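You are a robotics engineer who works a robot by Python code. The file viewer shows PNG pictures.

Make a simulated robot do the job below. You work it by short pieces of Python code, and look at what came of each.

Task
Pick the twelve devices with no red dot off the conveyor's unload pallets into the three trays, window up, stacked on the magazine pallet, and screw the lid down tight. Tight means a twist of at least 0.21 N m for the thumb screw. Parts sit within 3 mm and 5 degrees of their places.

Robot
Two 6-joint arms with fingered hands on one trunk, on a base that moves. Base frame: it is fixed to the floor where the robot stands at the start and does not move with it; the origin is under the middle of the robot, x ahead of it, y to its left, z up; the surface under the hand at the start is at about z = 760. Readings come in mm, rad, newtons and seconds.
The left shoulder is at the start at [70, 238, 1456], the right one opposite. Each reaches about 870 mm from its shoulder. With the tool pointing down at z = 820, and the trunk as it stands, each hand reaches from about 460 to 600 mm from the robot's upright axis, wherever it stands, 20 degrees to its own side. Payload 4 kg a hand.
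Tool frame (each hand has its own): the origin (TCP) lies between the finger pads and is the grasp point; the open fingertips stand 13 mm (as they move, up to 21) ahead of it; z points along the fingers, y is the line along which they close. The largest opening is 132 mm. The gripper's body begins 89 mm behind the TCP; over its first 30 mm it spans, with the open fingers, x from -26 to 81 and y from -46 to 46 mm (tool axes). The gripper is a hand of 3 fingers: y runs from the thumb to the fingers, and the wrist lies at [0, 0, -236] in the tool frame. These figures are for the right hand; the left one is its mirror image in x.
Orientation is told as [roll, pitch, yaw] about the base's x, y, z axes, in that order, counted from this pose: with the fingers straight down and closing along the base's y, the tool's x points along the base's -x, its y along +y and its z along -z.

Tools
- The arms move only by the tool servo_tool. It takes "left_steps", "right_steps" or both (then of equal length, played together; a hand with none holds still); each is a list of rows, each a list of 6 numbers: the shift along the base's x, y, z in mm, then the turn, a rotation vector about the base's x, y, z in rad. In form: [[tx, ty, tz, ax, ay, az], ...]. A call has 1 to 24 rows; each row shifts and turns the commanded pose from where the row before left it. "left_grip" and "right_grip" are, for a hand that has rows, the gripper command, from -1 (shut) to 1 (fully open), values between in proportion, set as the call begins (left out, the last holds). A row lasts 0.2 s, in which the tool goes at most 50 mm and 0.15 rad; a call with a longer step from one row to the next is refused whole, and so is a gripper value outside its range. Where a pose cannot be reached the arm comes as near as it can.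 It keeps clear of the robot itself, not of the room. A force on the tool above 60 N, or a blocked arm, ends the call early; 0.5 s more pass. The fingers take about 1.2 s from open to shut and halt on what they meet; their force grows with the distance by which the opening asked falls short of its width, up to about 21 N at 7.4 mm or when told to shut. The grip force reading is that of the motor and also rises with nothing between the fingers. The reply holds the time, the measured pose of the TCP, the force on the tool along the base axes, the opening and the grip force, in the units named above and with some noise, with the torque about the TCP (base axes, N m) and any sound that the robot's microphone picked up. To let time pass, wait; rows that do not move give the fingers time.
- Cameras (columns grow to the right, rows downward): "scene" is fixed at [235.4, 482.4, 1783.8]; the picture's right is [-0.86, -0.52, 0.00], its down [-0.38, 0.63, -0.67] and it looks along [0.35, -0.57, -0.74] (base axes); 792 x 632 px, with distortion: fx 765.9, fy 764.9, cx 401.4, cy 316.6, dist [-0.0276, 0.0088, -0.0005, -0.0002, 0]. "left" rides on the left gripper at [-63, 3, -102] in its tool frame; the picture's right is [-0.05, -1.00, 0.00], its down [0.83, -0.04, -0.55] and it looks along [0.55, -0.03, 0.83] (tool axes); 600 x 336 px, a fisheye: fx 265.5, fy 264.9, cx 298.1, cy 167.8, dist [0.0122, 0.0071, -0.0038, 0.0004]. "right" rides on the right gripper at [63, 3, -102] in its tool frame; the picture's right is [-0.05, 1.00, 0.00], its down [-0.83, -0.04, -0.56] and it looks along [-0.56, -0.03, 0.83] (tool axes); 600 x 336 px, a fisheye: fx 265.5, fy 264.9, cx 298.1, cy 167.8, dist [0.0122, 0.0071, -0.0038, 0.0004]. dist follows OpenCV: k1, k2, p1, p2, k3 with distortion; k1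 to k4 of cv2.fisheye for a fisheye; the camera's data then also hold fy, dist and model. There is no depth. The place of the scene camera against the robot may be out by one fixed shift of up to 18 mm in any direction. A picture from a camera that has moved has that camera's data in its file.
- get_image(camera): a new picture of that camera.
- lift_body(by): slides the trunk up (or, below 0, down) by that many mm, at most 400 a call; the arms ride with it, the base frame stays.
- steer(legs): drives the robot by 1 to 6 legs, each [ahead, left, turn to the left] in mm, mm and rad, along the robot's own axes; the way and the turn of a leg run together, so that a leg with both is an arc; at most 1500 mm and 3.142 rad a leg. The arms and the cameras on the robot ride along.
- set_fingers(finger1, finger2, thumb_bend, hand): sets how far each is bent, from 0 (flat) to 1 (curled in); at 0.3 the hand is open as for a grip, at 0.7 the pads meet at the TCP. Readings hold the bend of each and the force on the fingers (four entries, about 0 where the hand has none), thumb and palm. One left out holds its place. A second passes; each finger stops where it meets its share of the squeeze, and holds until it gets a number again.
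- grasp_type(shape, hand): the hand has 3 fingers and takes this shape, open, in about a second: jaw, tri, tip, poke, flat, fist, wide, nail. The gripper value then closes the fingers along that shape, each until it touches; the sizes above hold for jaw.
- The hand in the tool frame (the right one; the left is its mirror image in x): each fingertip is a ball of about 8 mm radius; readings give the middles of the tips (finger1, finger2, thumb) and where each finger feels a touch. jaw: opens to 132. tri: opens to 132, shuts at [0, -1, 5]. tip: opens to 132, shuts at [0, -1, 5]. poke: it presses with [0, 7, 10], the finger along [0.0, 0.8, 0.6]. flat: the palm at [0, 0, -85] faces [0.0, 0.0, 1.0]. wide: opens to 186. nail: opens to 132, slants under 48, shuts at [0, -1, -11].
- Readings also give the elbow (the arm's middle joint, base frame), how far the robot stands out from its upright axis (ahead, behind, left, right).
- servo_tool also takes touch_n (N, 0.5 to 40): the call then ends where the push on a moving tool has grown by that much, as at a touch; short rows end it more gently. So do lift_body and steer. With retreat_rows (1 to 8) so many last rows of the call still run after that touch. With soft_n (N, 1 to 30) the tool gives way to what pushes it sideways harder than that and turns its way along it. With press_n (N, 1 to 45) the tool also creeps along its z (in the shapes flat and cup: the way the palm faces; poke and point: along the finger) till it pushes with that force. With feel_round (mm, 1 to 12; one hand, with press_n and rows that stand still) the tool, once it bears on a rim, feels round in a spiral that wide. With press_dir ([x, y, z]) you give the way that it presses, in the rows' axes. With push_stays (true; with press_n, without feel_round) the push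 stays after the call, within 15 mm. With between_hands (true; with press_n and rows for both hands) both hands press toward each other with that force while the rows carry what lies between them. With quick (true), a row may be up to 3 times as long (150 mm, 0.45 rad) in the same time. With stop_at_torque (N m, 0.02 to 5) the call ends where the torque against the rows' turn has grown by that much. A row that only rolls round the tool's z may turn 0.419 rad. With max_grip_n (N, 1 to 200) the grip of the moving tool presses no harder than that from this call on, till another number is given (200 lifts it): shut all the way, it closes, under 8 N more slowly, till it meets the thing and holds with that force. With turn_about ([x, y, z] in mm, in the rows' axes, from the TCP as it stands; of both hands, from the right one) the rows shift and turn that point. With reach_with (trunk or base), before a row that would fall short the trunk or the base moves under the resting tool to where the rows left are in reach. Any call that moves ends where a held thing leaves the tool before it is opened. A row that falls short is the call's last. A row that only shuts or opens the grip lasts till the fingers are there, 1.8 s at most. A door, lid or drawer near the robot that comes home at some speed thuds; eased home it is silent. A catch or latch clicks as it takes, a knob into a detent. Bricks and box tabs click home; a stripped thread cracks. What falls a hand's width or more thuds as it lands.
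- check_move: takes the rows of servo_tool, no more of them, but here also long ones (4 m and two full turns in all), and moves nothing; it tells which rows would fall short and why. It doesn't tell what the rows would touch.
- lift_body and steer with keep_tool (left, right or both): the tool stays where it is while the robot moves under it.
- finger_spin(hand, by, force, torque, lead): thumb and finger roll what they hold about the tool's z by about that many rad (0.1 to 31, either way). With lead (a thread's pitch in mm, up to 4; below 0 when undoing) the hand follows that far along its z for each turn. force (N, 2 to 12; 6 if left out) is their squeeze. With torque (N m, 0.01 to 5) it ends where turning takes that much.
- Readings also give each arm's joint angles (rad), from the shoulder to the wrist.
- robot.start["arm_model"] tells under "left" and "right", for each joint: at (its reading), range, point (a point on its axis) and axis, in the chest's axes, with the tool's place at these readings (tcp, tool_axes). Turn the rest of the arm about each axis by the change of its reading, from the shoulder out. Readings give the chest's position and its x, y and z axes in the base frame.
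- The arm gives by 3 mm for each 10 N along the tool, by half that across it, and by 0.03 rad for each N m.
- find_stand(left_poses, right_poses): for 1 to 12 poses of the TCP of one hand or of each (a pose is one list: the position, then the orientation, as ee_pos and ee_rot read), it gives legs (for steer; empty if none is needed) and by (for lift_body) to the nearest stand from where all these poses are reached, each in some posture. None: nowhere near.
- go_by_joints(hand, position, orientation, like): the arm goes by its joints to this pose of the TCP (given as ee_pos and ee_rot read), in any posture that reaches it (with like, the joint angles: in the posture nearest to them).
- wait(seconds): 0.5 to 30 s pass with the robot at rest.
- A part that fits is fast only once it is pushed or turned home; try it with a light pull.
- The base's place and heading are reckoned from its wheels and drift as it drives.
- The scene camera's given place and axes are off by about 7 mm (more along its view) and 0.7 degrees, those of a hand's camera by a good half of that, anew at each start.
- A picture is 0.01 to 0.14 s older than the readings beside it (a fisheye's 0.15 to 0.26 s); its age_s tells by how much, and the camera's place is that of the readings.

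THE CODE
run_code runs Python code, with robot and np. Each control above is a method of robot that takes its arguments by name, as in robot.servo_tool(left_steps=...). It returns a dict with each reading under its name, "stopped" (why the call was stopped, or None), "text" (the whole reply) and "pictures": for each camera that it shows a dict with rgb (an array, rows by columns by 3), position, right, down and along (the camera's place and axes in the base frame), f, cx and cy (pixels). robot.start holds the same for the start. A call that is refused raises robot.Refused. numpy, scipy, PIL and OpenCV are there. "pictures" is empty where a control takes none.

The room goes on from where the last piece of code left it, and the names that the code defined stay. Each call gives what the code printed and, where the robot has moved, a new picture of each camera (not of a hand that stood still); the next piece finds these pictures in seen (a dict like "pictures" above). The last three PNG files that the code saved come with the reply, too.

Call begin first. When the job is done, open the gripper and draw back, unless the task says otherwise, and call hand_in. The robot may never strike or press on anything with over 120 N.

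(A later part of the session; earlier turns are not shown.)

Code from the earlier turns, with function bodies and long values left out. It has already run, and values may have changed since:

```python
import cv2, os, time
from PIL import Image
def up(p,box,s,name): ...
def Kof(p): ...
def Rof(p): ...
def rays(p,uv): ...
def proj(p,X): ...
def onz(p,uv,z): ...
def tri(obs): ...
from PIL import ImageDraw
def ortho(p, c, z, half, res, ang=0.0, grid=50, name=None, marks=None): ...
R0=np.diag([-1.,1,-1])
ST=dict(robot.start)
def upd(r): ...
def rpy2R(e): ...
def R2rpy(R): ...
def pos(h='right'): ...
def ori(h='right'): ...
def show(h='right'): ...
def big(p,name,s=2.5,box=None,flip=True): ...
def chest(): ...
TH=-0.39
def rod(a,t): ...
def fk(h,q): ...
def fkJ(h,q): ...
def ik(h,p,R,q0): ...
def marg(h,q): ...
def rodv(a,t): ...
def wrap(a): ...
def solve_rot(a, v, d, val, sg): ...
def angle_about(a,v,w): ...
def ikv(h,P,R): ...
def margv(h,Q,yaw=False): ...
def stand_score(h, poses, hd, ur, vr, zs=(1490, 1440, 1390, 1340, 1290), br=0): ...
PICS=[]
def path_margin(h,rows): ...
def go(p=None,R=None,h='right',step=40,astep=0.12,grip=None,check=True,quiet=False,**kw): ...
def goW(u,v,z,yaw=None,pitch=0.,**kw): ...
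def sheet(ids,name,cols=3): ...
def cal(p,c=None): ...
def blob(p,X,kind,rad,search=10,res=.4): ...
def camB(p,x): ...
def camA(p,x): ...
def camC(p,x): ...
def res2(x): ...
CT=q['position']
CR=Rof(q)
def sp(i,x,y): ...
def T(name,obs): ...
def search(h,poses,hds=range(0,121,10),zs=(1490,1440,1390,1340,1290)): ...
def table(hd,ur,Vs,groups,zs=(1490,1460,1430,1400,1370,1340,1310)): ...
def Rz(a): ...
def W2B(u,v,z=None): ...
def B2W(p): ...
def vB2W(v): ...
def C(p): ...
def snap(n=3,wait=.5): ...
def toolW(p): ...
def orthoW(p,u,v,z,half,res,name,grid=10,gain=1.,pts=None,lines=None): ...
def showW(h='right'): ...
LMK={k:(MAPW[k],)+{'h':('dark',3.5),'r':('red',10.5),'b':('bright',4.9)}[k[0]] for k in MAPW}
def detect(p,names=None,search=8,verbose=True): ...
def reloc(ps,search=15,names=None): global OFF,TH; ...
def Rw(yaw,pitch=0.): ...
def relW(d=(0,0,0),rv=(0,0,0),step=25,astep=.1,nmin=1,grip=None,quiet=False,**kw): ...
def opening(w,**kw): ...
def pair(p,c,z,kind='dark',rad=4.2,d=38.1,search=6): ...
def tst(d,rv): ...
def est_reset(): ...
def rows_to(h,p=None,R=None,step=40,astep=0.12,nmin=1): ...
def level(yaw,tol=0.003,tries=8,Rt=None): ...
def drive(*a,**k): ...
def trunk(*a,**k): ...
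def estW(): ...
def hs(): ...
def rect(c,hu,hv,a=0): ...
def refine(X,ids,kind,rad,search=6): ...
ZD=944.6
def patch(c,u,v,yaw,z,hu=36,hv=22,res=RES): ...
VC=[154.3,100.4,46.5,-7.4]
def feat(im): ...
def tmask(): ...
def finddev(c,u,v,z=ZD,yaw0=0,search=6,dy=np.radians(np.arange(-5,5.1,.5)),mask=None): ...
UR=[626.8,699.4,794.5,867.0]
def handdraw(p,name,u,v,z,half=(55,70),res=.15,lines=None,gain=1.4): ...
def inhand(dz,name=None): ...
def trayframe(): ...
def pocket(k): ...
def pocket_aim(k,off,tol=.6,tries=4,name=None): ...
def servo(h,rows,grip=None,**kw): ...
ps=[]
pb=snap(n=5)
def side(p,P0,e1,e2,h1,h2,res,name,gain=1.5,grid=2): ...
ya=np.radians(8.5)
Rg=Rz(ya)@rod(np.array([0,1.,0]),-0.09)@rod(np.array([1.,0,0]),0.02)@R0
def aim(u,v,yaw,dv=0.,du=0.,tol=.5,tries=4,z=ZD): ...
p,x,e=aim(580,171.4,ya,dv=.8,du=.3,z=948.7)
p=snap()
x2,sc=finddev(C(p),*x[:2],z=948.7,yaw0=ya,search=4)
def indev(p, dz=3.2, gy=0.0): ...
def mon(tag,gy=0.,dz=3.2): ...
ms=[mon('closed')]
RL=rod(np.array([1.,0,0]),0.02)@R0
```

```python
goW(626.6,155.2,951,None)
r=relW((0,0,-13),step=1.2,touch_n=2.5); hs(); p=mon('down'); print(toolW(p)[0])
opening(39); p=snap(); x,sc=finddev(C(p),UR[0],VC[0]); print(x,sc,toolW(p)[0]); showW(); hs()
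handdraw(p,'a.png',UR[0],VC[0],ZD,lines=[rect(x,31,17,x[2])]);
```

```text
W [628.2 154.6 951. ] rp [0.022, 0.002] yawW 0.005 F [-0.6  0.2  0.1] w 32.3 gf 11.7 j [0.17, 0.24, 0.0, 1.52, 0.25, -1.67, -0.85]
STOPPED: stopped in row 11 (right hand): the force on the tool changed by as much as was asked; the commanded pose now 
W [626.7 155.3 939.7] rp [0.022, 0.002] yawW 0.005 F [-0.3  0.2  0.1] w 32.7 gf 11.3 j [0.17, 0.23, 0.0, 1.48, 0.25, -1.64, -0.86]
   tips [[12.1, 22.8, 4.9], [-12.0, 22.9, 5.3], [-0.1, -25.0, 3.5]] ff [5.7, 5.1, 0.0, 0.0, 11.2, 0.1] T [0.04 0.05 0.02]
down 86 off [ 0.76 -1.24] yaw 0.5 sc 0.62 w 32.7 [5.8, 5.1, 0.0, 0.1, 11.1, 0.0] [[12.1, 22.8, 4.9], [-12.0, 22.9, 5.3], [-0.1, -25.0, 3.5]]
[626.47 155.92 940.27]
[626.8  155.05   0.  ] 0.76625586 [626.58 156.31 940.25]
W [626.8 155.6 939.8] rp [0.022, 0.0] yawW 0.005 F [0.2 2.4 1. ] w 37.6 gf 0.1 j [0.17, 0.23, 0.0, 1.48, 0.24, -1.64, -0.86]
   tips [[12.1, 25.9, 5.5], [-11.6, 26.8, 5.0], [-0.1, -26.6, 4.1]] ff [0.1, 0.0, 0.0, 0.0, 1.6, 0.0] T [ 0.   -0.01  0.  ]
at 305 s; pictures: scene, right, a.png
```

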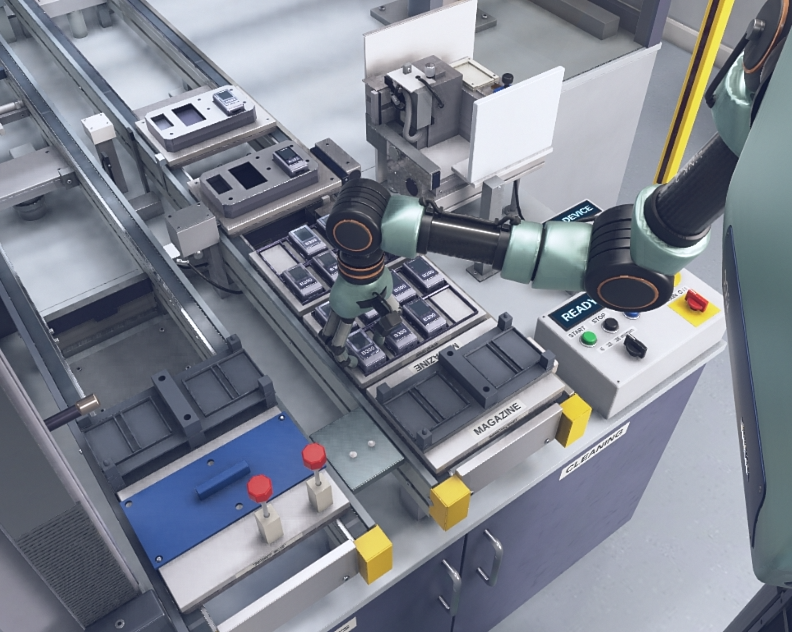

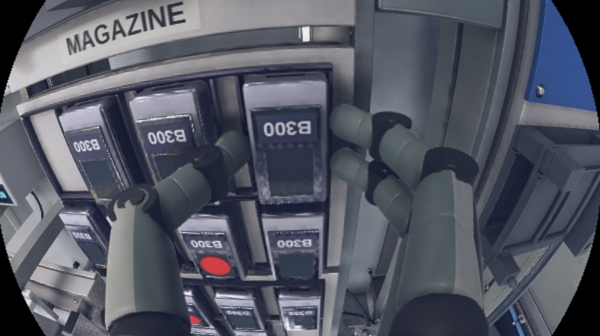

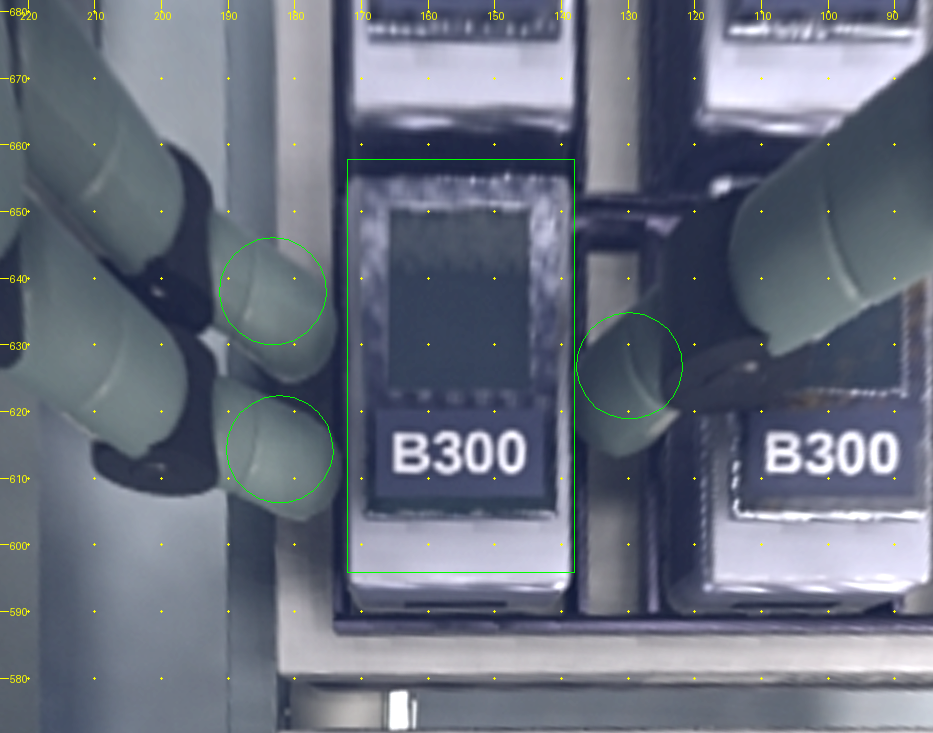

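```python
servo('right',[[0]*6],grip=-1,max_grip_n=7); showW(); ms=[mon('closed',dz=4.4)]
relW((0,0,9),step=2); ms.append(mon('lifted',dz=4.4))
upd(robot.wait(seconds=15)); ms.append(mon('15 s',dz=4.4))
d=Rz(TH)@np.array([-10.,0,0]); servo('right',[list(np.r_[d,0,0,0]),list(np.r_[-d,0,0,0])]*3); ms.append(mon('shaken',dz=4.4))
Image.fromarray(np.hstack([cv2.resize(p['rgb'][60:220,220:360],None,fx=3,fy=3,interpolation=cv2.INTER_CUBIC) for p in ms])).save('a.png')
```

```text
W [626.5 155.2 939.4] rp [0.022, 0.0] yawW 0.005 F [ 0.8 -0.3  0.8] w 34.1 gf 6.9 j [0.17, 0.23, 0.0, 1.48, 0.24, -1.64, -0.86]
closed 88 off [ 0.5 -1. ] yaw 0.0 sc 0.75 w 33.4 [3.3, 2.9, 0.0, 0.1, 6.9, 0.0] [[11.3, 23.9, 5.2], [-11.4, 23.8, 4.7], [-0.2, -25.5, 2.9]]
W [626.8 154.6 948.4] rp [0.022, 0.0] yawW 0.005 F [ 0.4 -0.6 -0.1] w 33.1 gf 7.2 j [0.17, 0.24, 0.0, 1.51, 0.25, -1.66, -0.85]
lifted 89 off [ 0.24 -1.  ] yaw -0.5 sc 0.62 w 33.1 [3.2, 3.3, 0.1, 0.1, 6.3, 0.0] [[11.3, 23.9, 5.2], [-11.4, 23.8, 4.7], [-0.2, -25.5, 2.9]]
15 s 90 off [ 0.  -1.5] yaw 0.0 sc 0.75 w 31.4 [3.2, 2.9, 0.0, 0.0, 6.0, 0.1] [[12.3, 22.8, 4.6], [-11.8, 22.4, 4.5], [-0.8, -25.8, 4.3]]
shaken 91 off [ 0.25 -1.25] yaw 0.0 sc 0.77 w 32.9 [3.6, 2.9, 0.0, 0.1, 6.6, 0.0] [[12.2, 24.4, 4.8], [-11.7, 24.2, 4.8], [0.6, -25.3, 3.8]]
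at 326 s; pictures: scene, right, a.png
```

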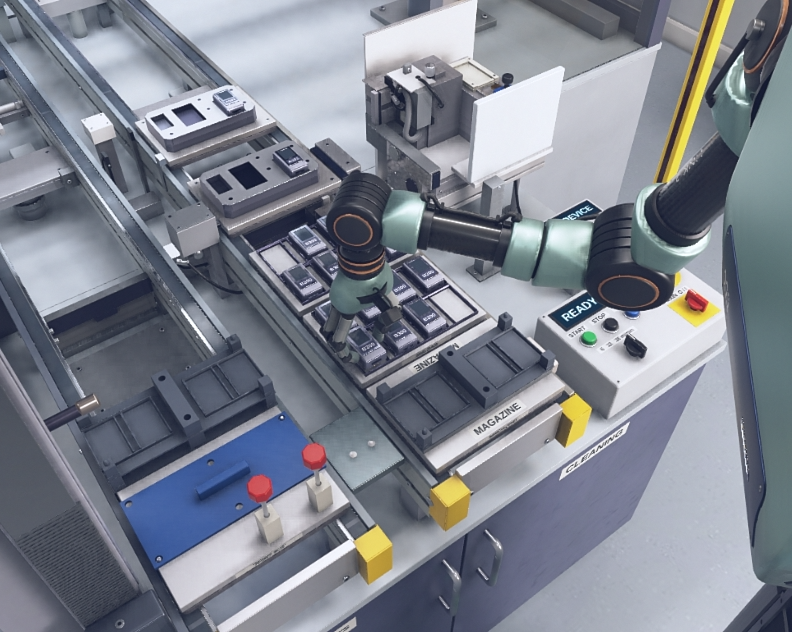

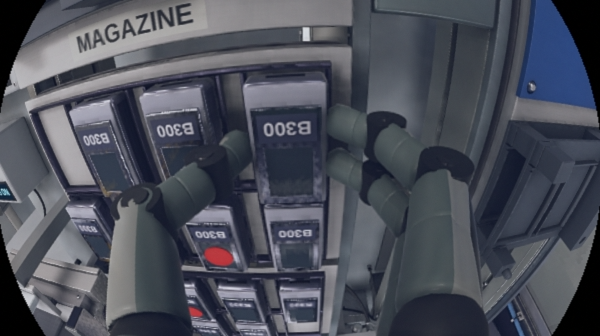

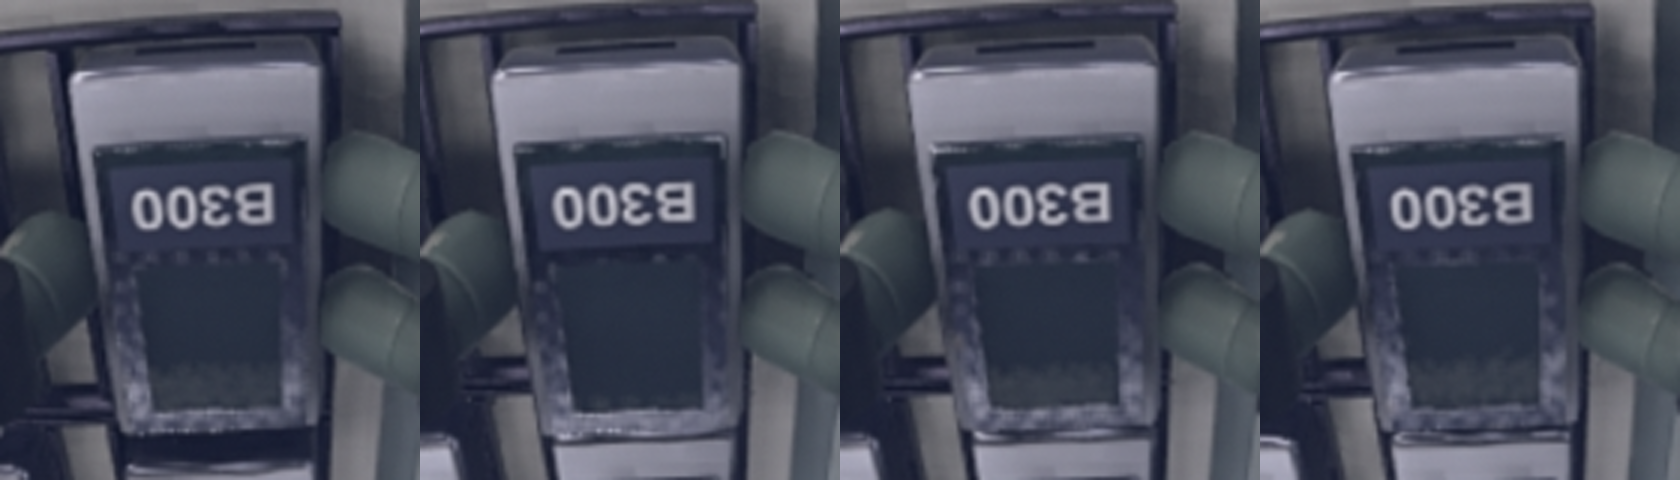

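```python
off=np.array([0.25,-1.2])
P=pocket(0); relW((0,0,985-estW()[2]),step=10)
goW(P[0]-off[0],P[1]-off[1],985,None,step=12); goW(P[0]-off[0],P[1]-off[1],962,None,step=8)
p=mon('hover',dz=4.4); off=indev(p,4.4)[1][:2]
p,e=pocket_aim(0,off,name='a.png')
```

```text
W [626.  154.9 985. ] rp [0.022, 0.0] yawW 0.005 F [ 0.1  0.4 -0.7] w 32.7 gf 7.2 j [0.17, 0.26, 0.0, 1.61, 0.28, -1.77, -0.83]
W [492.6 169.6 985.2] rp [0.021, 0.0] yawW -0.004 F [-0.1  0.5 -0.8] w 32.7 gf 6.9 j [-0.1, -0.06, 0.0, 1.95, -0.04, -1.84, -0.85]
W [494.  168.9 960.7] rp [0.021, 0.0] yawW -0.004 F [-0.  -0.4 -1.2] w 32.7 gf 7.0 j [-0.11, -0.05, 0.0, 1.89, -0.04, -1.77, -0.84]
hover 92 off [ 0.25 -1.  ] yaw 0.0 sc 0.63 w 32.7 [3.5, 2.9, 0.0, 0.0, 6.5, 0.0] [[12.2, 24.4, 4.8], [-11.7, 24.2, 4.8], [0.6, -25.3, 3.8]]
pic 93  r1(-0.0,0.0) b2(0.1,-0.5) h2(0.2,1.0)
 tool [493.76 169.93 960.82] shift [0.12 0.32] err [ 0.52 -0.21]
at 332 s; pictures: scene, right, a.png
```

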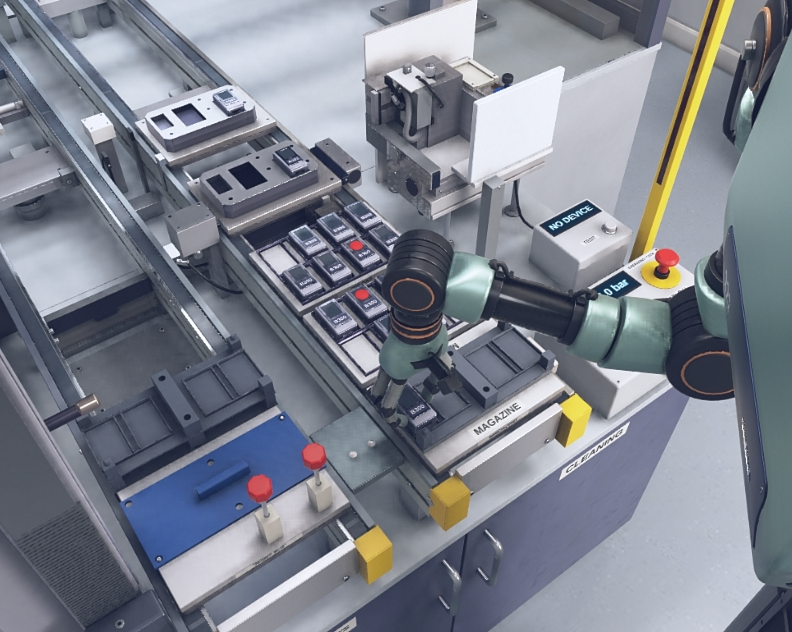

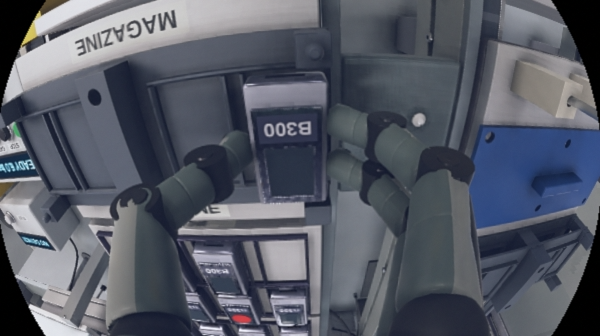

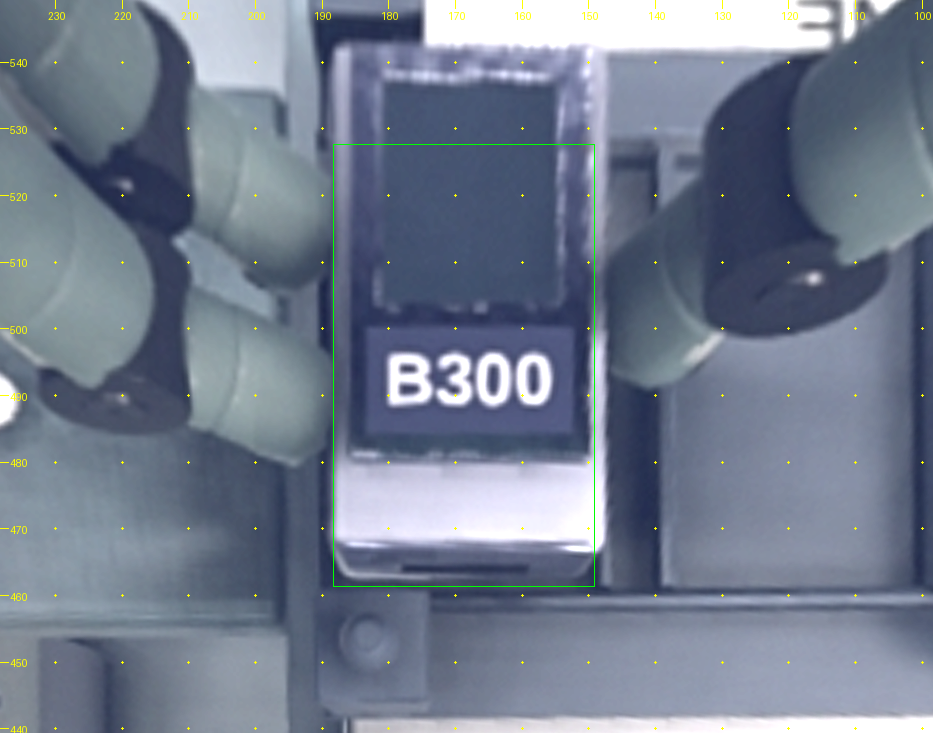

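```python
r=relW((0.3,0,-12),step=1.2,touch_n=2.5); hs(); p=mon('down',dz=4.4); zt=toolW(p)[0][2]; print(toolW(p)[0])
if zt<954.5:
    opening(42); relW((0,0,25),step=6); p=snap(); detect(p)
    for z in (956.6,957.6,958.6): print(z,finddev(C(p),*P,z))
    x,sc=finddev(C(p),*P,957.6)
    orthoW(C(p),P[0],P[1],941.4,(55,70),.15,'a.png',gain=1.8,lines=[rect(P,33.2,19.6)])
```

```text
STOPPED: stopped in row 11 (right hand): the force on the tool changed by as much as was asked; the commanded pose now 
W [494.1 169.7 952.6] rp [0.021, 0.0] yawW -0.004 F [-0.1 -0.4  0.1] w 33.5 gf 7.2 j [-0.11, -0.05, 0.0, 1.86, -0.04, -1.74, -0.84]
   tips [[11.7, 22.7, 5.4], [-11.3, 22.0, 5.4], [0.6, -25.3, 3.8]] ff [3.7, 3.0, 0.1, 0.0, 6.9, 0.0] T [-0.01 -0.01  0.04]
down 94 off [ 0.49 -1.5 ] yaw -0.5 sc 0.55 w 33.8 [3.4, 3.3, 0.0, 0.0, 6.5, 0.0] [[11.7, 22.7, 5.4], [-11.3, 22.0, 5.4], [-0.4, -26.4, 4.5]]
[493.62 169.75 952.8 ]
W [494.4 169.7 977.1] rp [0.023, 0.0] yawW -0.004 F [-0.5  0.4 -0.1] w 41.9 gf 0.1 j [-0.1, -0.06, 0.0, 1.93, -0.04, -1.82, -0.85]
pic 95  r1(0.6,-0.2) b2(-0.2,-0.3) h1(-3.6,-0.5) h2(-0.1,-0.5)
956.6 (array([494.65, 168.16,   0.01]), np.float32(0.58712614))
957.6 (array([494.15, 168.15,   0.01]), np.float32(0.55855036))
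958.6 (array([493.65, 168.15,   0.  ]), np.float32(0.5122477))
at 339 s; pictures: scene, right, a.png
```

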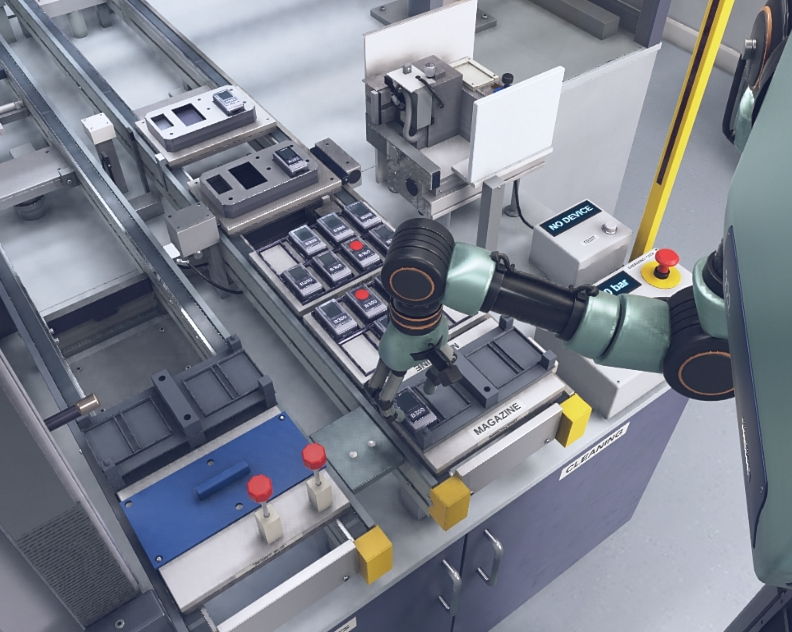

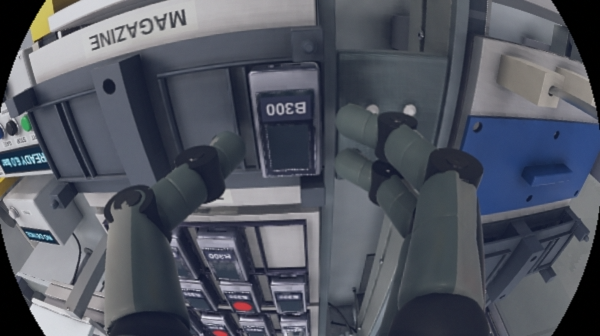

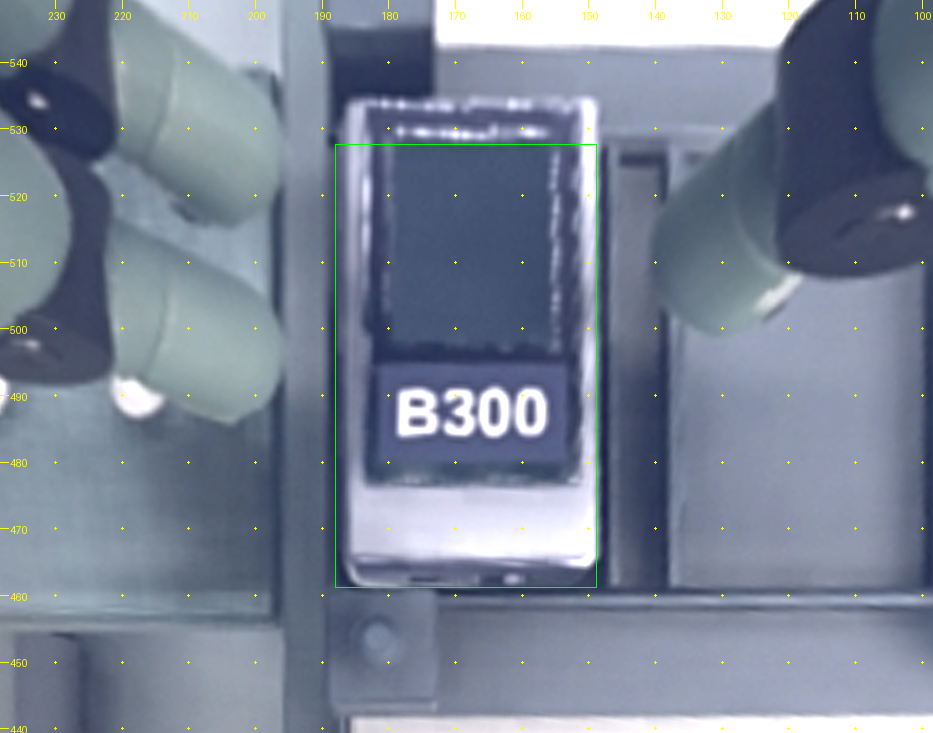

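```python
def pocket_aim(k,off,tol=.6,tries=4,name=None):
    P=pocket(k); zt=LMK['h1'][0][2]
    for i in range(tries):
        p=snap(n=2); det=[d for d in detect(p,search=5) if np.linalg.norm((d[2]-LMK[d[0]][0])[:2])<2.6]; t,R=toolW(p)
        w=np.array([1/np.linalg.norm(LMK[n][0]-C(p)['position'])**2 for n,_,_ in det]+[1/250**2])
        sh=(np.array([(X-LMK[n][0])[:2] for n,_,X in det]+[[0,0]])*w[:,None]).sum(0)/w.sum()
        e=P+sh-(t[:2]+off); print(' tool',t,'shift',sh,'err',e)
        if np.abs(e).max()<tol or i==tries-1: break
        relW((*(e*.8),0),quiet=True)
    if name: orthoW(C(p),P[0],P[1],zt-19,(55,70),.15,name,gain=1.8,lines=[rect(P+sh,33.2,19.6)])
    return p,e
def Rgrip(gy,roll=.02): return Rz(gy)@rod(np.array([1.,0,0]),roll)@R0
G={}
def approach(r,c,gy=0.,w=38,side=1.2,ztrav=None,roll=.02,zg=940.3):
    u,v=UR[r],VC[c]; zt=ztrav or max(985,LMK['h1'][0][2]+25)
    if estW()[2]<zt-2: relW((0,0,zt-estW()[2]),step=12,quiet=True)
    opening(w); Rg=Rgrip(gy,roll)
    go(W2B(u,v,zt),Rz(TH)@Rg,step=30,quiet=True); goW(u,v,964,None,step=15,quiet=True); level(0,Rt=Rg,tol=.005)
    o=Rz(gy)[:2,:2]@np.array([0,side])
    p,x,e=aim(u,v,0,du=o[0],dv=o[1],tol=.6)
    if abs(x[2])>np.radians(2.6): raise RuntimeError('device turned')
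    z0=(toolW(p)[0][2]+estW()[2])/2
    relW((*(e*.5),zg-z0),step=2.2,touch_n=3); p=snap(n=2); t=toolW(p)[0]; z=(t[2]+estW()[2])/2
    x,sc=finddev(C(p),u,v,search=4); print(' down z %.1f'%z,'dev-tool',x[:2]-t[:2],'sc %.2f'%sc,ST['right_finger forces'])
    G.update(gy=gy,z=z,dz=ZD-z,Rg=Rg,p=p,x=x)
    if z>zg+1.3: raise RuntimeError('not deep enough')
def take(f=7,wr=(30,36)):
    servo('right',[[0]*6],grip=-1,max_grip_n=f); pa=mon('closed',G['gy'],G['dz']); a=indev(pa,G['dz'],G['gy'])[1]
    relW((0,0,9),step=2.5,quiet=True); pb=mon('lifted',G['gy'],G['dz']); b=indev(pb,G['dz'],G['gy'])[1]
    G.update(off=b[:2],dyaw=b[2],pa=pa,pb=pb)
    if np.abs(a[:2]-b[:2]).max()>.9 or not wr[0]<ST['right_width']<wr[1]: raise RuntimeError('grip doubtful')
def carry(k):
    P=pocket(k)-G['off']; zt=LMK['h1'][0][2]
    relW((0,0,zt+27-estW()[2]),step=10,quiet=True)
    R=Rz(TH)@Rz(-G['dyaw'])@G['Rg'] if abs(G['dyaw'])>np.radians(.7) else None
    go(W2B(P[0],P[1],zt+27),R,step=14,quiet=True); goW(P[0],P[1],zt+3,None,step=8)
    p=mon('hover',G['gy'],G['dz']); x=indev(p,G['dz'],G['gy'])[1]
    if np.abs(x[:2]-G['off']).max()>1.2: raise RuntimeError('moved in hand')
    G['off']=x[:2]
    G['ph'],G['e']=pocket_aim(k,G['off'])
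def put(k,w=42):
    zt=LMK['h1'][0][2]; zexp=zt-3-G['dz']; P=pocket(k)
    relW((*(G['e']*.5),zexp-3-estW()[2]),step=1.2,touch_n=2.5); p=mon('down',G['gy'],G['dz']); z=(toolW(p)[0][2]+estW()[2])/2
    print(' z %.1f expected %.1f'%(z,zexp))
    if z>zexp+1.5: raise RuntimeError('not seated')
    opening(w); relW((0,0,zt+22-estW()[2]),step=7,quiet=True); p=snap(); detect(p,search=4)
    x,sc=finddev(C(p),*P,zt-3); print(' placed: off',x[:2]-P,'yaw %.1f sc %.2f'%(np.degrees(x[2]),sc)); G['pp']=p
def strip(name='a.png'):
    ps=[G[k] for k in('p','pb','ph','pp') if k in G]
    Image.fromarray(np.clip(1.4*np.hstack([cv2.resize(p['rgb'][40:250,190:400],None,fx=2,fy=2,interpolation=cv2.INTER_CUBIC) for p in ps]),0,255).astype(np.uint8)).save(name)
for z in (953,988): 
    print(robot.check_move(right_steps=[list(map(float,np.r_[W2B(494,-21,z)-pos(),0,0,0]))])['text'].split('\n')[0])
G.clear(); approach(0,1); take(); carry(3); put(3); strip()
```

```text
every row is in reach
every row is in reach
level 0 [-0.001, 0.003, 0.0045]
 dev [626.05  99.4 ] yaw 0.0 sc 0.62 tool [626.6  100.94 963.43] err [-0.55 -0.34]
W [626.5  99.1 939.9] rp [0.017, 0.002] yawW 0.004 F [1.  1.2 0.6] w 37.9 gf 0.1 j [0.05, 0.37, 0.0, 1.58, 0.39, -1.62, -0.84]
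 down z 940.3 dev-tool [ 0.66 -0.7 ] sc 0.76 [0.0, 0.0, 0.1, 0.0, 2.5, 0.0]
closed 98 off [ 1.   -0.27] yaw -1.0 sc 0.76 w 33.7 [2.5, 3.6, 0.0, 0.1, 5.9, 0.1] [[11.9, 25.0, 5.2], [-11.8, 23.9, 4.9], [-0.2, -23.5, 4.5]]
lifted 99 off [ 1.   -0.27] yaw -1.0 sc 0.76 w 33.9 [2.5, 3.3, 0.1, 0.0, 5.8, 0.0] [[11.9, 25.0, 5.2], [-11.8, 23.9, 4.9], [-0.2, -23.5, 4.5]]
W [493.7 -20.4 963.4] rp [0.021, 0.007] yawW 0.015 F [0.3 0.3 0.1] w 33.9 gf 7.2 j [-0.62, 0.8, 0.0, 2.13, 0.65, -1.36, -0.46]
hover 100 off [ 1.   -0.01] yaw -0.5 sc 0.68 w 33.9 [2.5, 3.4, 0.0, 0.1, 5.8, 0.0] [[11.9, 25.0, 5.2], [-11.8, 23.9, 4.9], [-0.2, -23.5, 4.5]]
pic 101  b2(-2.0,1.5) h2(-0.6,-0.9)
 tool [493.32 -21.73 962.94] shift [-0.64 -0.4 ] err [-0.56 -0.26]
STOPPED: stopped in row 12 (right hand): the force on the tool changed by as much as was asked; the commanded pose now 
W [494.1 -21.3 952.9] rp [0.021, 0.006] yawW 0.014 F [ 0.9 -0.4  0.2] w 32.3 gf 7.0 j [-0.61, 0.75, 0.0, 2.1, 0.62, -1.36, -0.49]
down 102 off [ 0.99 -0.76] yaw -0.5 sc 0.71 w 32.6 [2.9, 2.7, 0.0, 0.0, 6.3, 0.0] [[12.0, 24.2, 4.6], [-11.8, 23.9, 4.9], [0.5, -24.5, 3.3]]
 z 953.1 expected 953.2
pic 103  r2(1.5,1.1) b1(-4.9,1.2) b2(-0.0,2.0) h2(-0.8,-0.4)
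 placed: off [0.5 0. ] yaw 0.5 sc 0.64
at 363 s; pictures: scene, right, a.png
```

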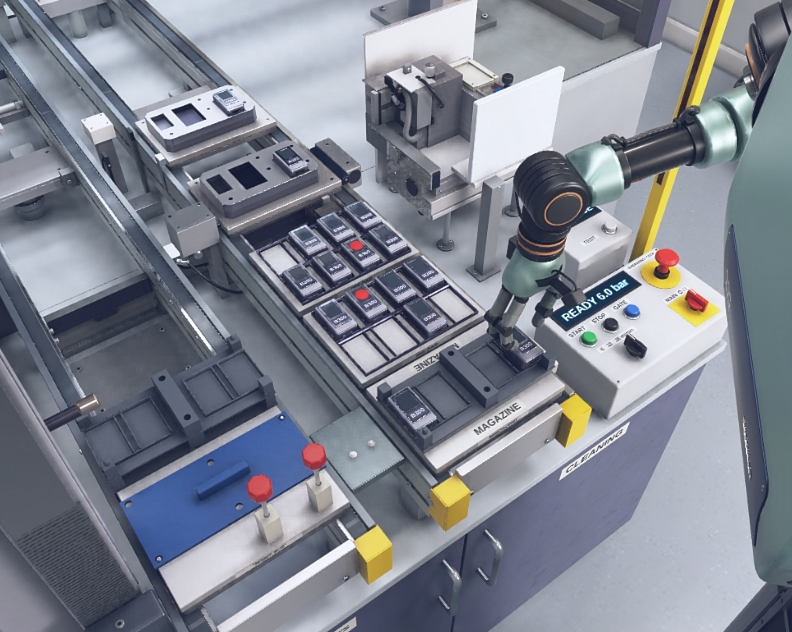

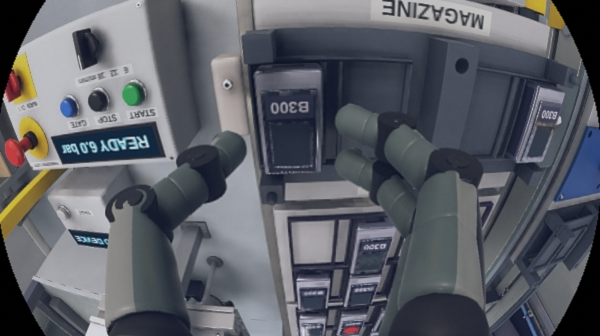

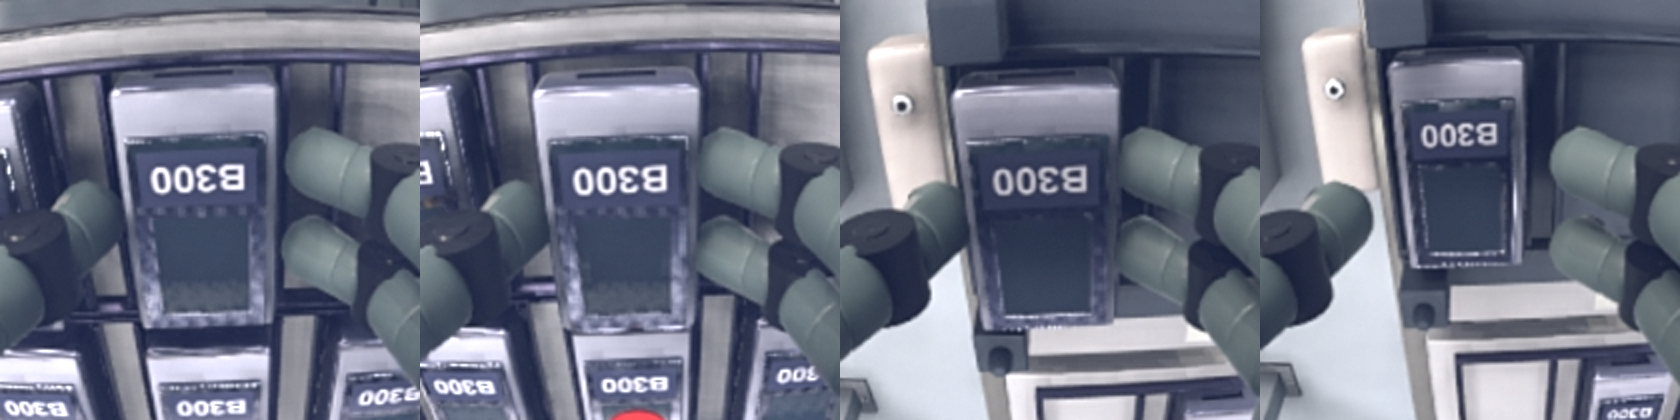

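```python
G.clear(); approach(1,0,gy=np.pi/2,w=69,side=.7,roll=.015,zg=940.8); take(wr=(57,66))
upd(robot.wait(seconds=8)); p1=mon('8 s',G['gy'],G['dz'])
d=Rz(TH)@np.array([0,8.,0]); servo('right',[list(np.r_[d,0,0,0]),list(np.r_[-d,0,0,0])]*3); p2=mon('shaken',G['gy'],G['dz'])
Image.fromarray(np.clip(1.4*np.hstack([cv2.resize(p['rgb'][60:220,180:420],None,fx=2.4,fy=2.4,interpolation=cv2.INTER_CUBIC) for p in (G['p'],G['pb'],p2)]),0,255).astype(np.uint8)).save('a.png')
```

```text
level 0 [0.003, 0.004, 0.0037]
 dev [700.65 154.31] yaw 0.5 sc 0.55 tool [699.75 155.26 963.11] err [ 0.2  -0.95]
 dev [700.4  154.31] yaw 0.5 sc 0.55 tool [699.77 155.11 963.26] err [-0.07 -0.8 ]
 dev [700.66 153.82] yaw 1.0 sc 0.55 tool [699.85 153.27 963.95] err [0.11 0.56]
W [699.  153.8 940.2] rp [0.019, -0.003] yawW 1.574 F [-0.3 -0.7  0.3] w 69.3 gf 0.1 j [0.39, 0.29, 0.0, 1.15, 0.28, -1.57, -2.52]
 down z 940.6 dev-tool [ 1.25 -0.51] sc 0.60 [0.0, 0.0, 0.0, 0.0, 0.1, 0.0]
closed 108 off [1.   0.03] yaw 1.5 sc 0.56 w 60.0 [3.8, 4.0, 0.1, 0.1, 6.9, 0.0] [[11.8, 38.6, 5.1], [-11.1, 38.4, 5.5], [0.0, -39.4, 4.4]]
lifted 109 off [1.   0.03] yaw 1.5 sc 0.60 w 60.0 [3.4, 3.4, 0.1, 0.0, 6.9, 0.0] [[11.8, 38.6, 5.1], [-11.1, 38.4, 5.5], [0.0, -39.4, 4.4]]
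8 s 110 off [1.   0.03] yaw 1.5 sc 0.60 w 60.0 [3.4, 3.6, 0.0, 0.0, 6.9, 0.0] [[11.8, 38.6, 5.1], [-11.1, 38.4, 5.5], [0.0, -39.4, 4.4]]
shaken 111 off [1.   0.03] yaw 1.5 sc 0.59 w 60.0 [3.4, 3.5, 0.1, 0.0, 6.9, 0.0] [[11.8, 38.6, 5.1], [-11.1, 38.4, 5.5], [0.0, -39.4, 4.4]]
at 387 s; pictures: scene, right, a.png
```

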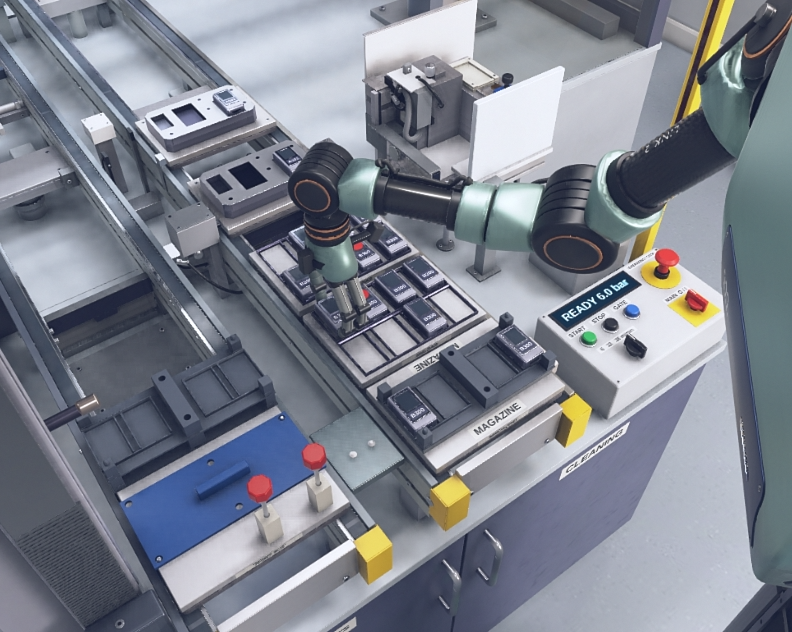

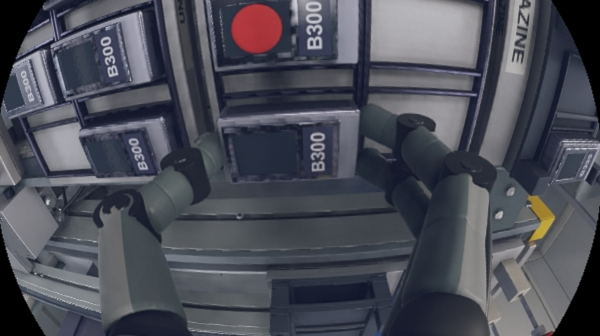

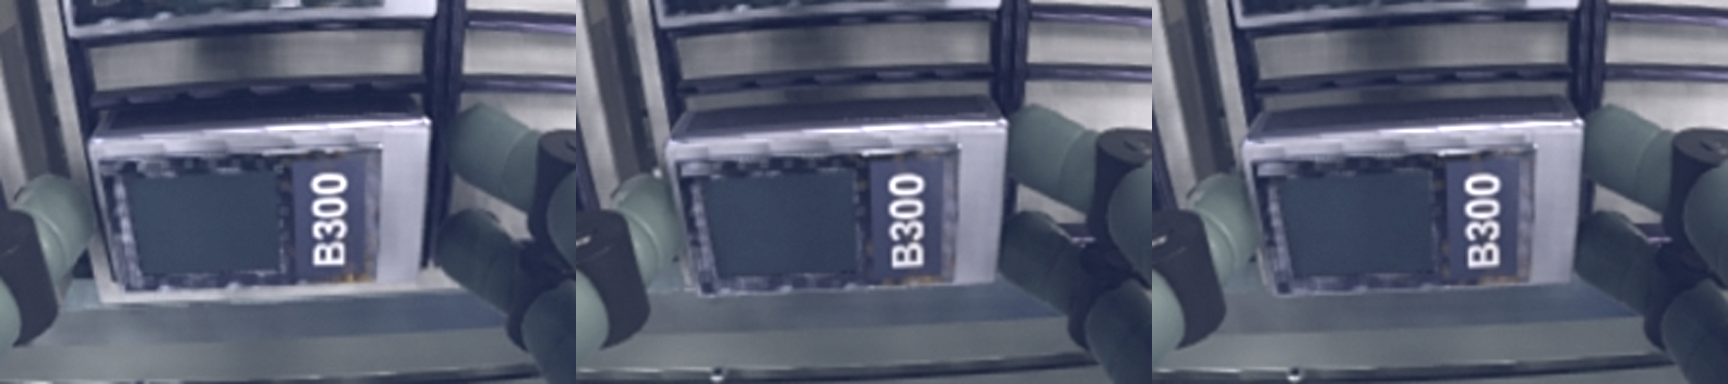

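```python
def indev(p,dz=3.2,gy=0.):
    q=dict(p); Rt=G['Rg']; R=Rt@CR; q['position']=Rt@CT; q['right'],q['down'],q['along']=R.T
    x,sc=finddev(q,0,0,dz,search=6); return q,x,sc
x=indev(p2,G['dz'])[1]; print(x); G.update(off=x[:2],dyaw=x[2])
carry(1); put(1,w=71); strip()
```

```text
[1.   0.02 0.02]
W [493.9 119.4 963.2] rp [0.017, -0.001] yawW 1.559 F [0.2 0.8 0.6] w 59.6 gf 7.7 j [-0.2, 0.1, 0.0, 1.98, 0.11, -1.79, -2.35]
hover 112 off [0.75 0.01] yaw 1.0 sc 0.73 w 59.6 [3.4, 3.4, 0.1, 0.1, 6.9, 0.1] [[11.8, 38.6, 5.1], [-11.1, 38.4, 5.5], [0.0, -39.4, 4.4]]
pic 113  r1(-0.5,0.7) b2(1.1,-0.4) h1(0.1,-0.6) h2(0.8,-0.5)
 tool [493.46 119.83 963.18] shift [ 0.38 -0.37] err [ 0.57 -1.81]
pic 114  r1(-0.3,0.2) b2(0.1,-0.0) h1(-0.8,-1.2) h2(-0.6,-1.1)
 tool [493.06 117.68 963.45] shift [-0.52 -0.84] err [ 0.07 -0.13]
STOPPED: stopped in row 11 (right hand): the force on the tool changed by as much as was asked; the commanded pose now 
W [494.8 116.8 952.5] rp [0.017, -0.001] yawW 1.559 F [-0.  -0.2 -0.6] w 59.6 gf 7.5 j [-0.2, 0.11, 0.0, 1.95, 0.12, -1.75, -2.35]
down 115 off [1.   0.01] yaw 0.5 sc 0.73 w 59.6 [3.8, 3.5, 0.0, 0.0, 7.3, 0.0] [[11.8, 38.6, 5.1], [-12.3, 36.9, 5.8], [0.0, -39.4, 4.4]]
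 z 952.8 expected 953.5
pic 116  r1(0.1,-0.1) b2(1.2,-1.0) h1(0.4,-1.3) h2(0.6,-1.0)
 placed: off [ 1.23 -2.01] yaw -0.5 sc 0.67
at 400 s; pictures: scene, right, a.png
```

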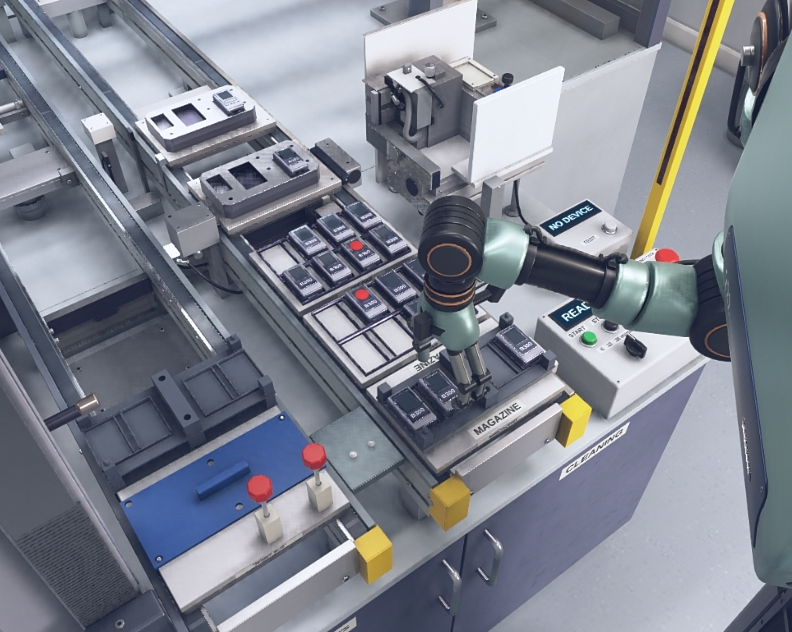

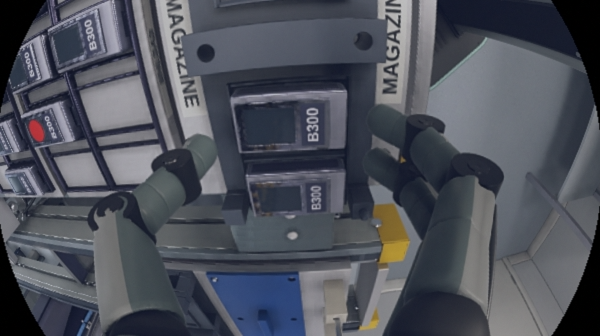

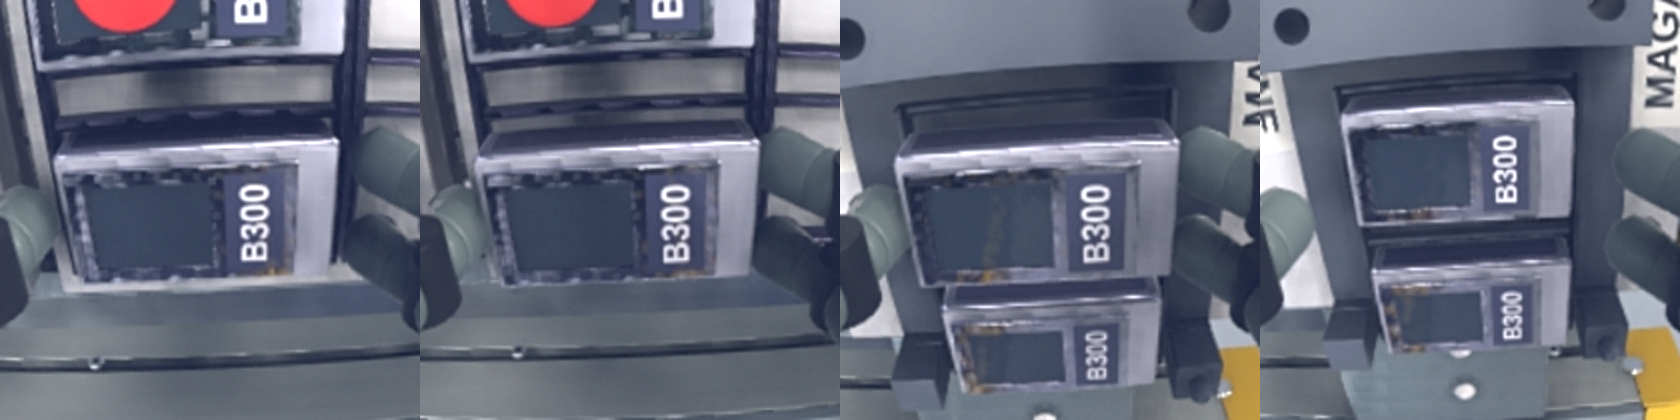

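```python
G.clear(); approach(1,3,gy=-np.pi/2,w=69,side=.5,roll=.015,zg=940.6); take(wr=(57,66)); carry(2); put(2,w=71); strip()
```

```text
level 2 [-0.002, -0.002, 0.0043]
 dev [698.9  -6.9] yaw 0.5 sc 0.92 tool [698.66  -5.21 964.11] err [ 0.74 -1.69]
 dev [699.4  -7.4] yaw 0.0 sc 0.91 tool [699.56  -7.8  964.18] err [0.34 0.4 ]
W [699.3  -8.6 941.8] rp [0.017, -0.004] yawW -1.567 F [-0.4 -1.2  0.2] w 68.6 gf 0.2 j [0.02, 0.67, 0.0, 1.41, 0.67, -1.46, 0.64]
 down z 941.2 dev-tool [-0.32 -0.18] sc 0.90 [0.0, 0.0, 0.0, 0.1, 0.1, 0.0]
closed 120 off [-0.25  0.25] yaw 0.0 sc 0.90 w 59.6 [3.4, 3.2, 0.1, 0.0, 7.3, 0.0] [[12.2, 38.2, 5.3], [-12.2, 38.7, 5.3], [0.3, -39.3, 4.3]]
lifted 121 off [-0.25  0.25] yaw 0.0 sc 0.91 w 59.6 [3.4, 3.2, 0.0, 0.0, 6.6, 0.1] [[12.2, 38.2, 5.3], [-12.2, 38.7, 5.3], [0.3, -39.3, 4.3]]
W [494.2  29.9 964.8] rp [0.009, 0.0] yawW -1.566 F [-1.  -0.1 -1.7] w 59.6 gf 7.3 j [-0.44, 0.48, 0.0, 2.1, 0.42, -1.61, 0.97]
hover 122 off [-0.5   0.25] yaw 0.0 sc 0.90 w 59.6 [3.4, 3.2, 0.0, 0.0, 6.6, 0.1] [[12.2, 38.2, 5.3], [-12.2, 38.7, 5.3], [0.3, -39.3, 4.3]]
pic 123  h1(-0.8,-0.1) h2(-1.2,-0.1)
 tool [494.37  30.13 964.89] shift [-0.9 -0.1] err [-0.37 -2.08]
pic 124  h1(-1.1,-0.1) h2(-1.0,-0.0)
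 tool [494.02  27.89 963.62] shift [-0.98 -0.07] err [-0.1  0.2]
STOPPED: stopped in row 11 (right hand): the force on the tool changed by as much as was asked; the commanded pose now 
W [495.1  28.9 953.6] rp [0.009, 0.0] yawW -1.566 F [-0.3 -0.  -0.5] w 59.6 gf 7.0 j [-0.44, 0.46, 0.0, 2.08, 0.4, -1.59, 0.95]
down 125 off [-0.5   0.25] yaw 0.0 sc 0.89 w 59.6 [3.6, 3.5, 0.1, 0.0, 7.0, 0.0] [[12.2, 38.2, 5.3], [-12.2, 38.7, 5.3], [0.3, -39.3, 4.3]]
 z 953.7 expected 954.1
pic 126  h1(-2.3,-0.3) h2(-2.3,-0.2)
 placed: off [-1.5  -0.01] yaw 0.5 sc 0.90
at 432 s; pictures: scene, right, a.png
```

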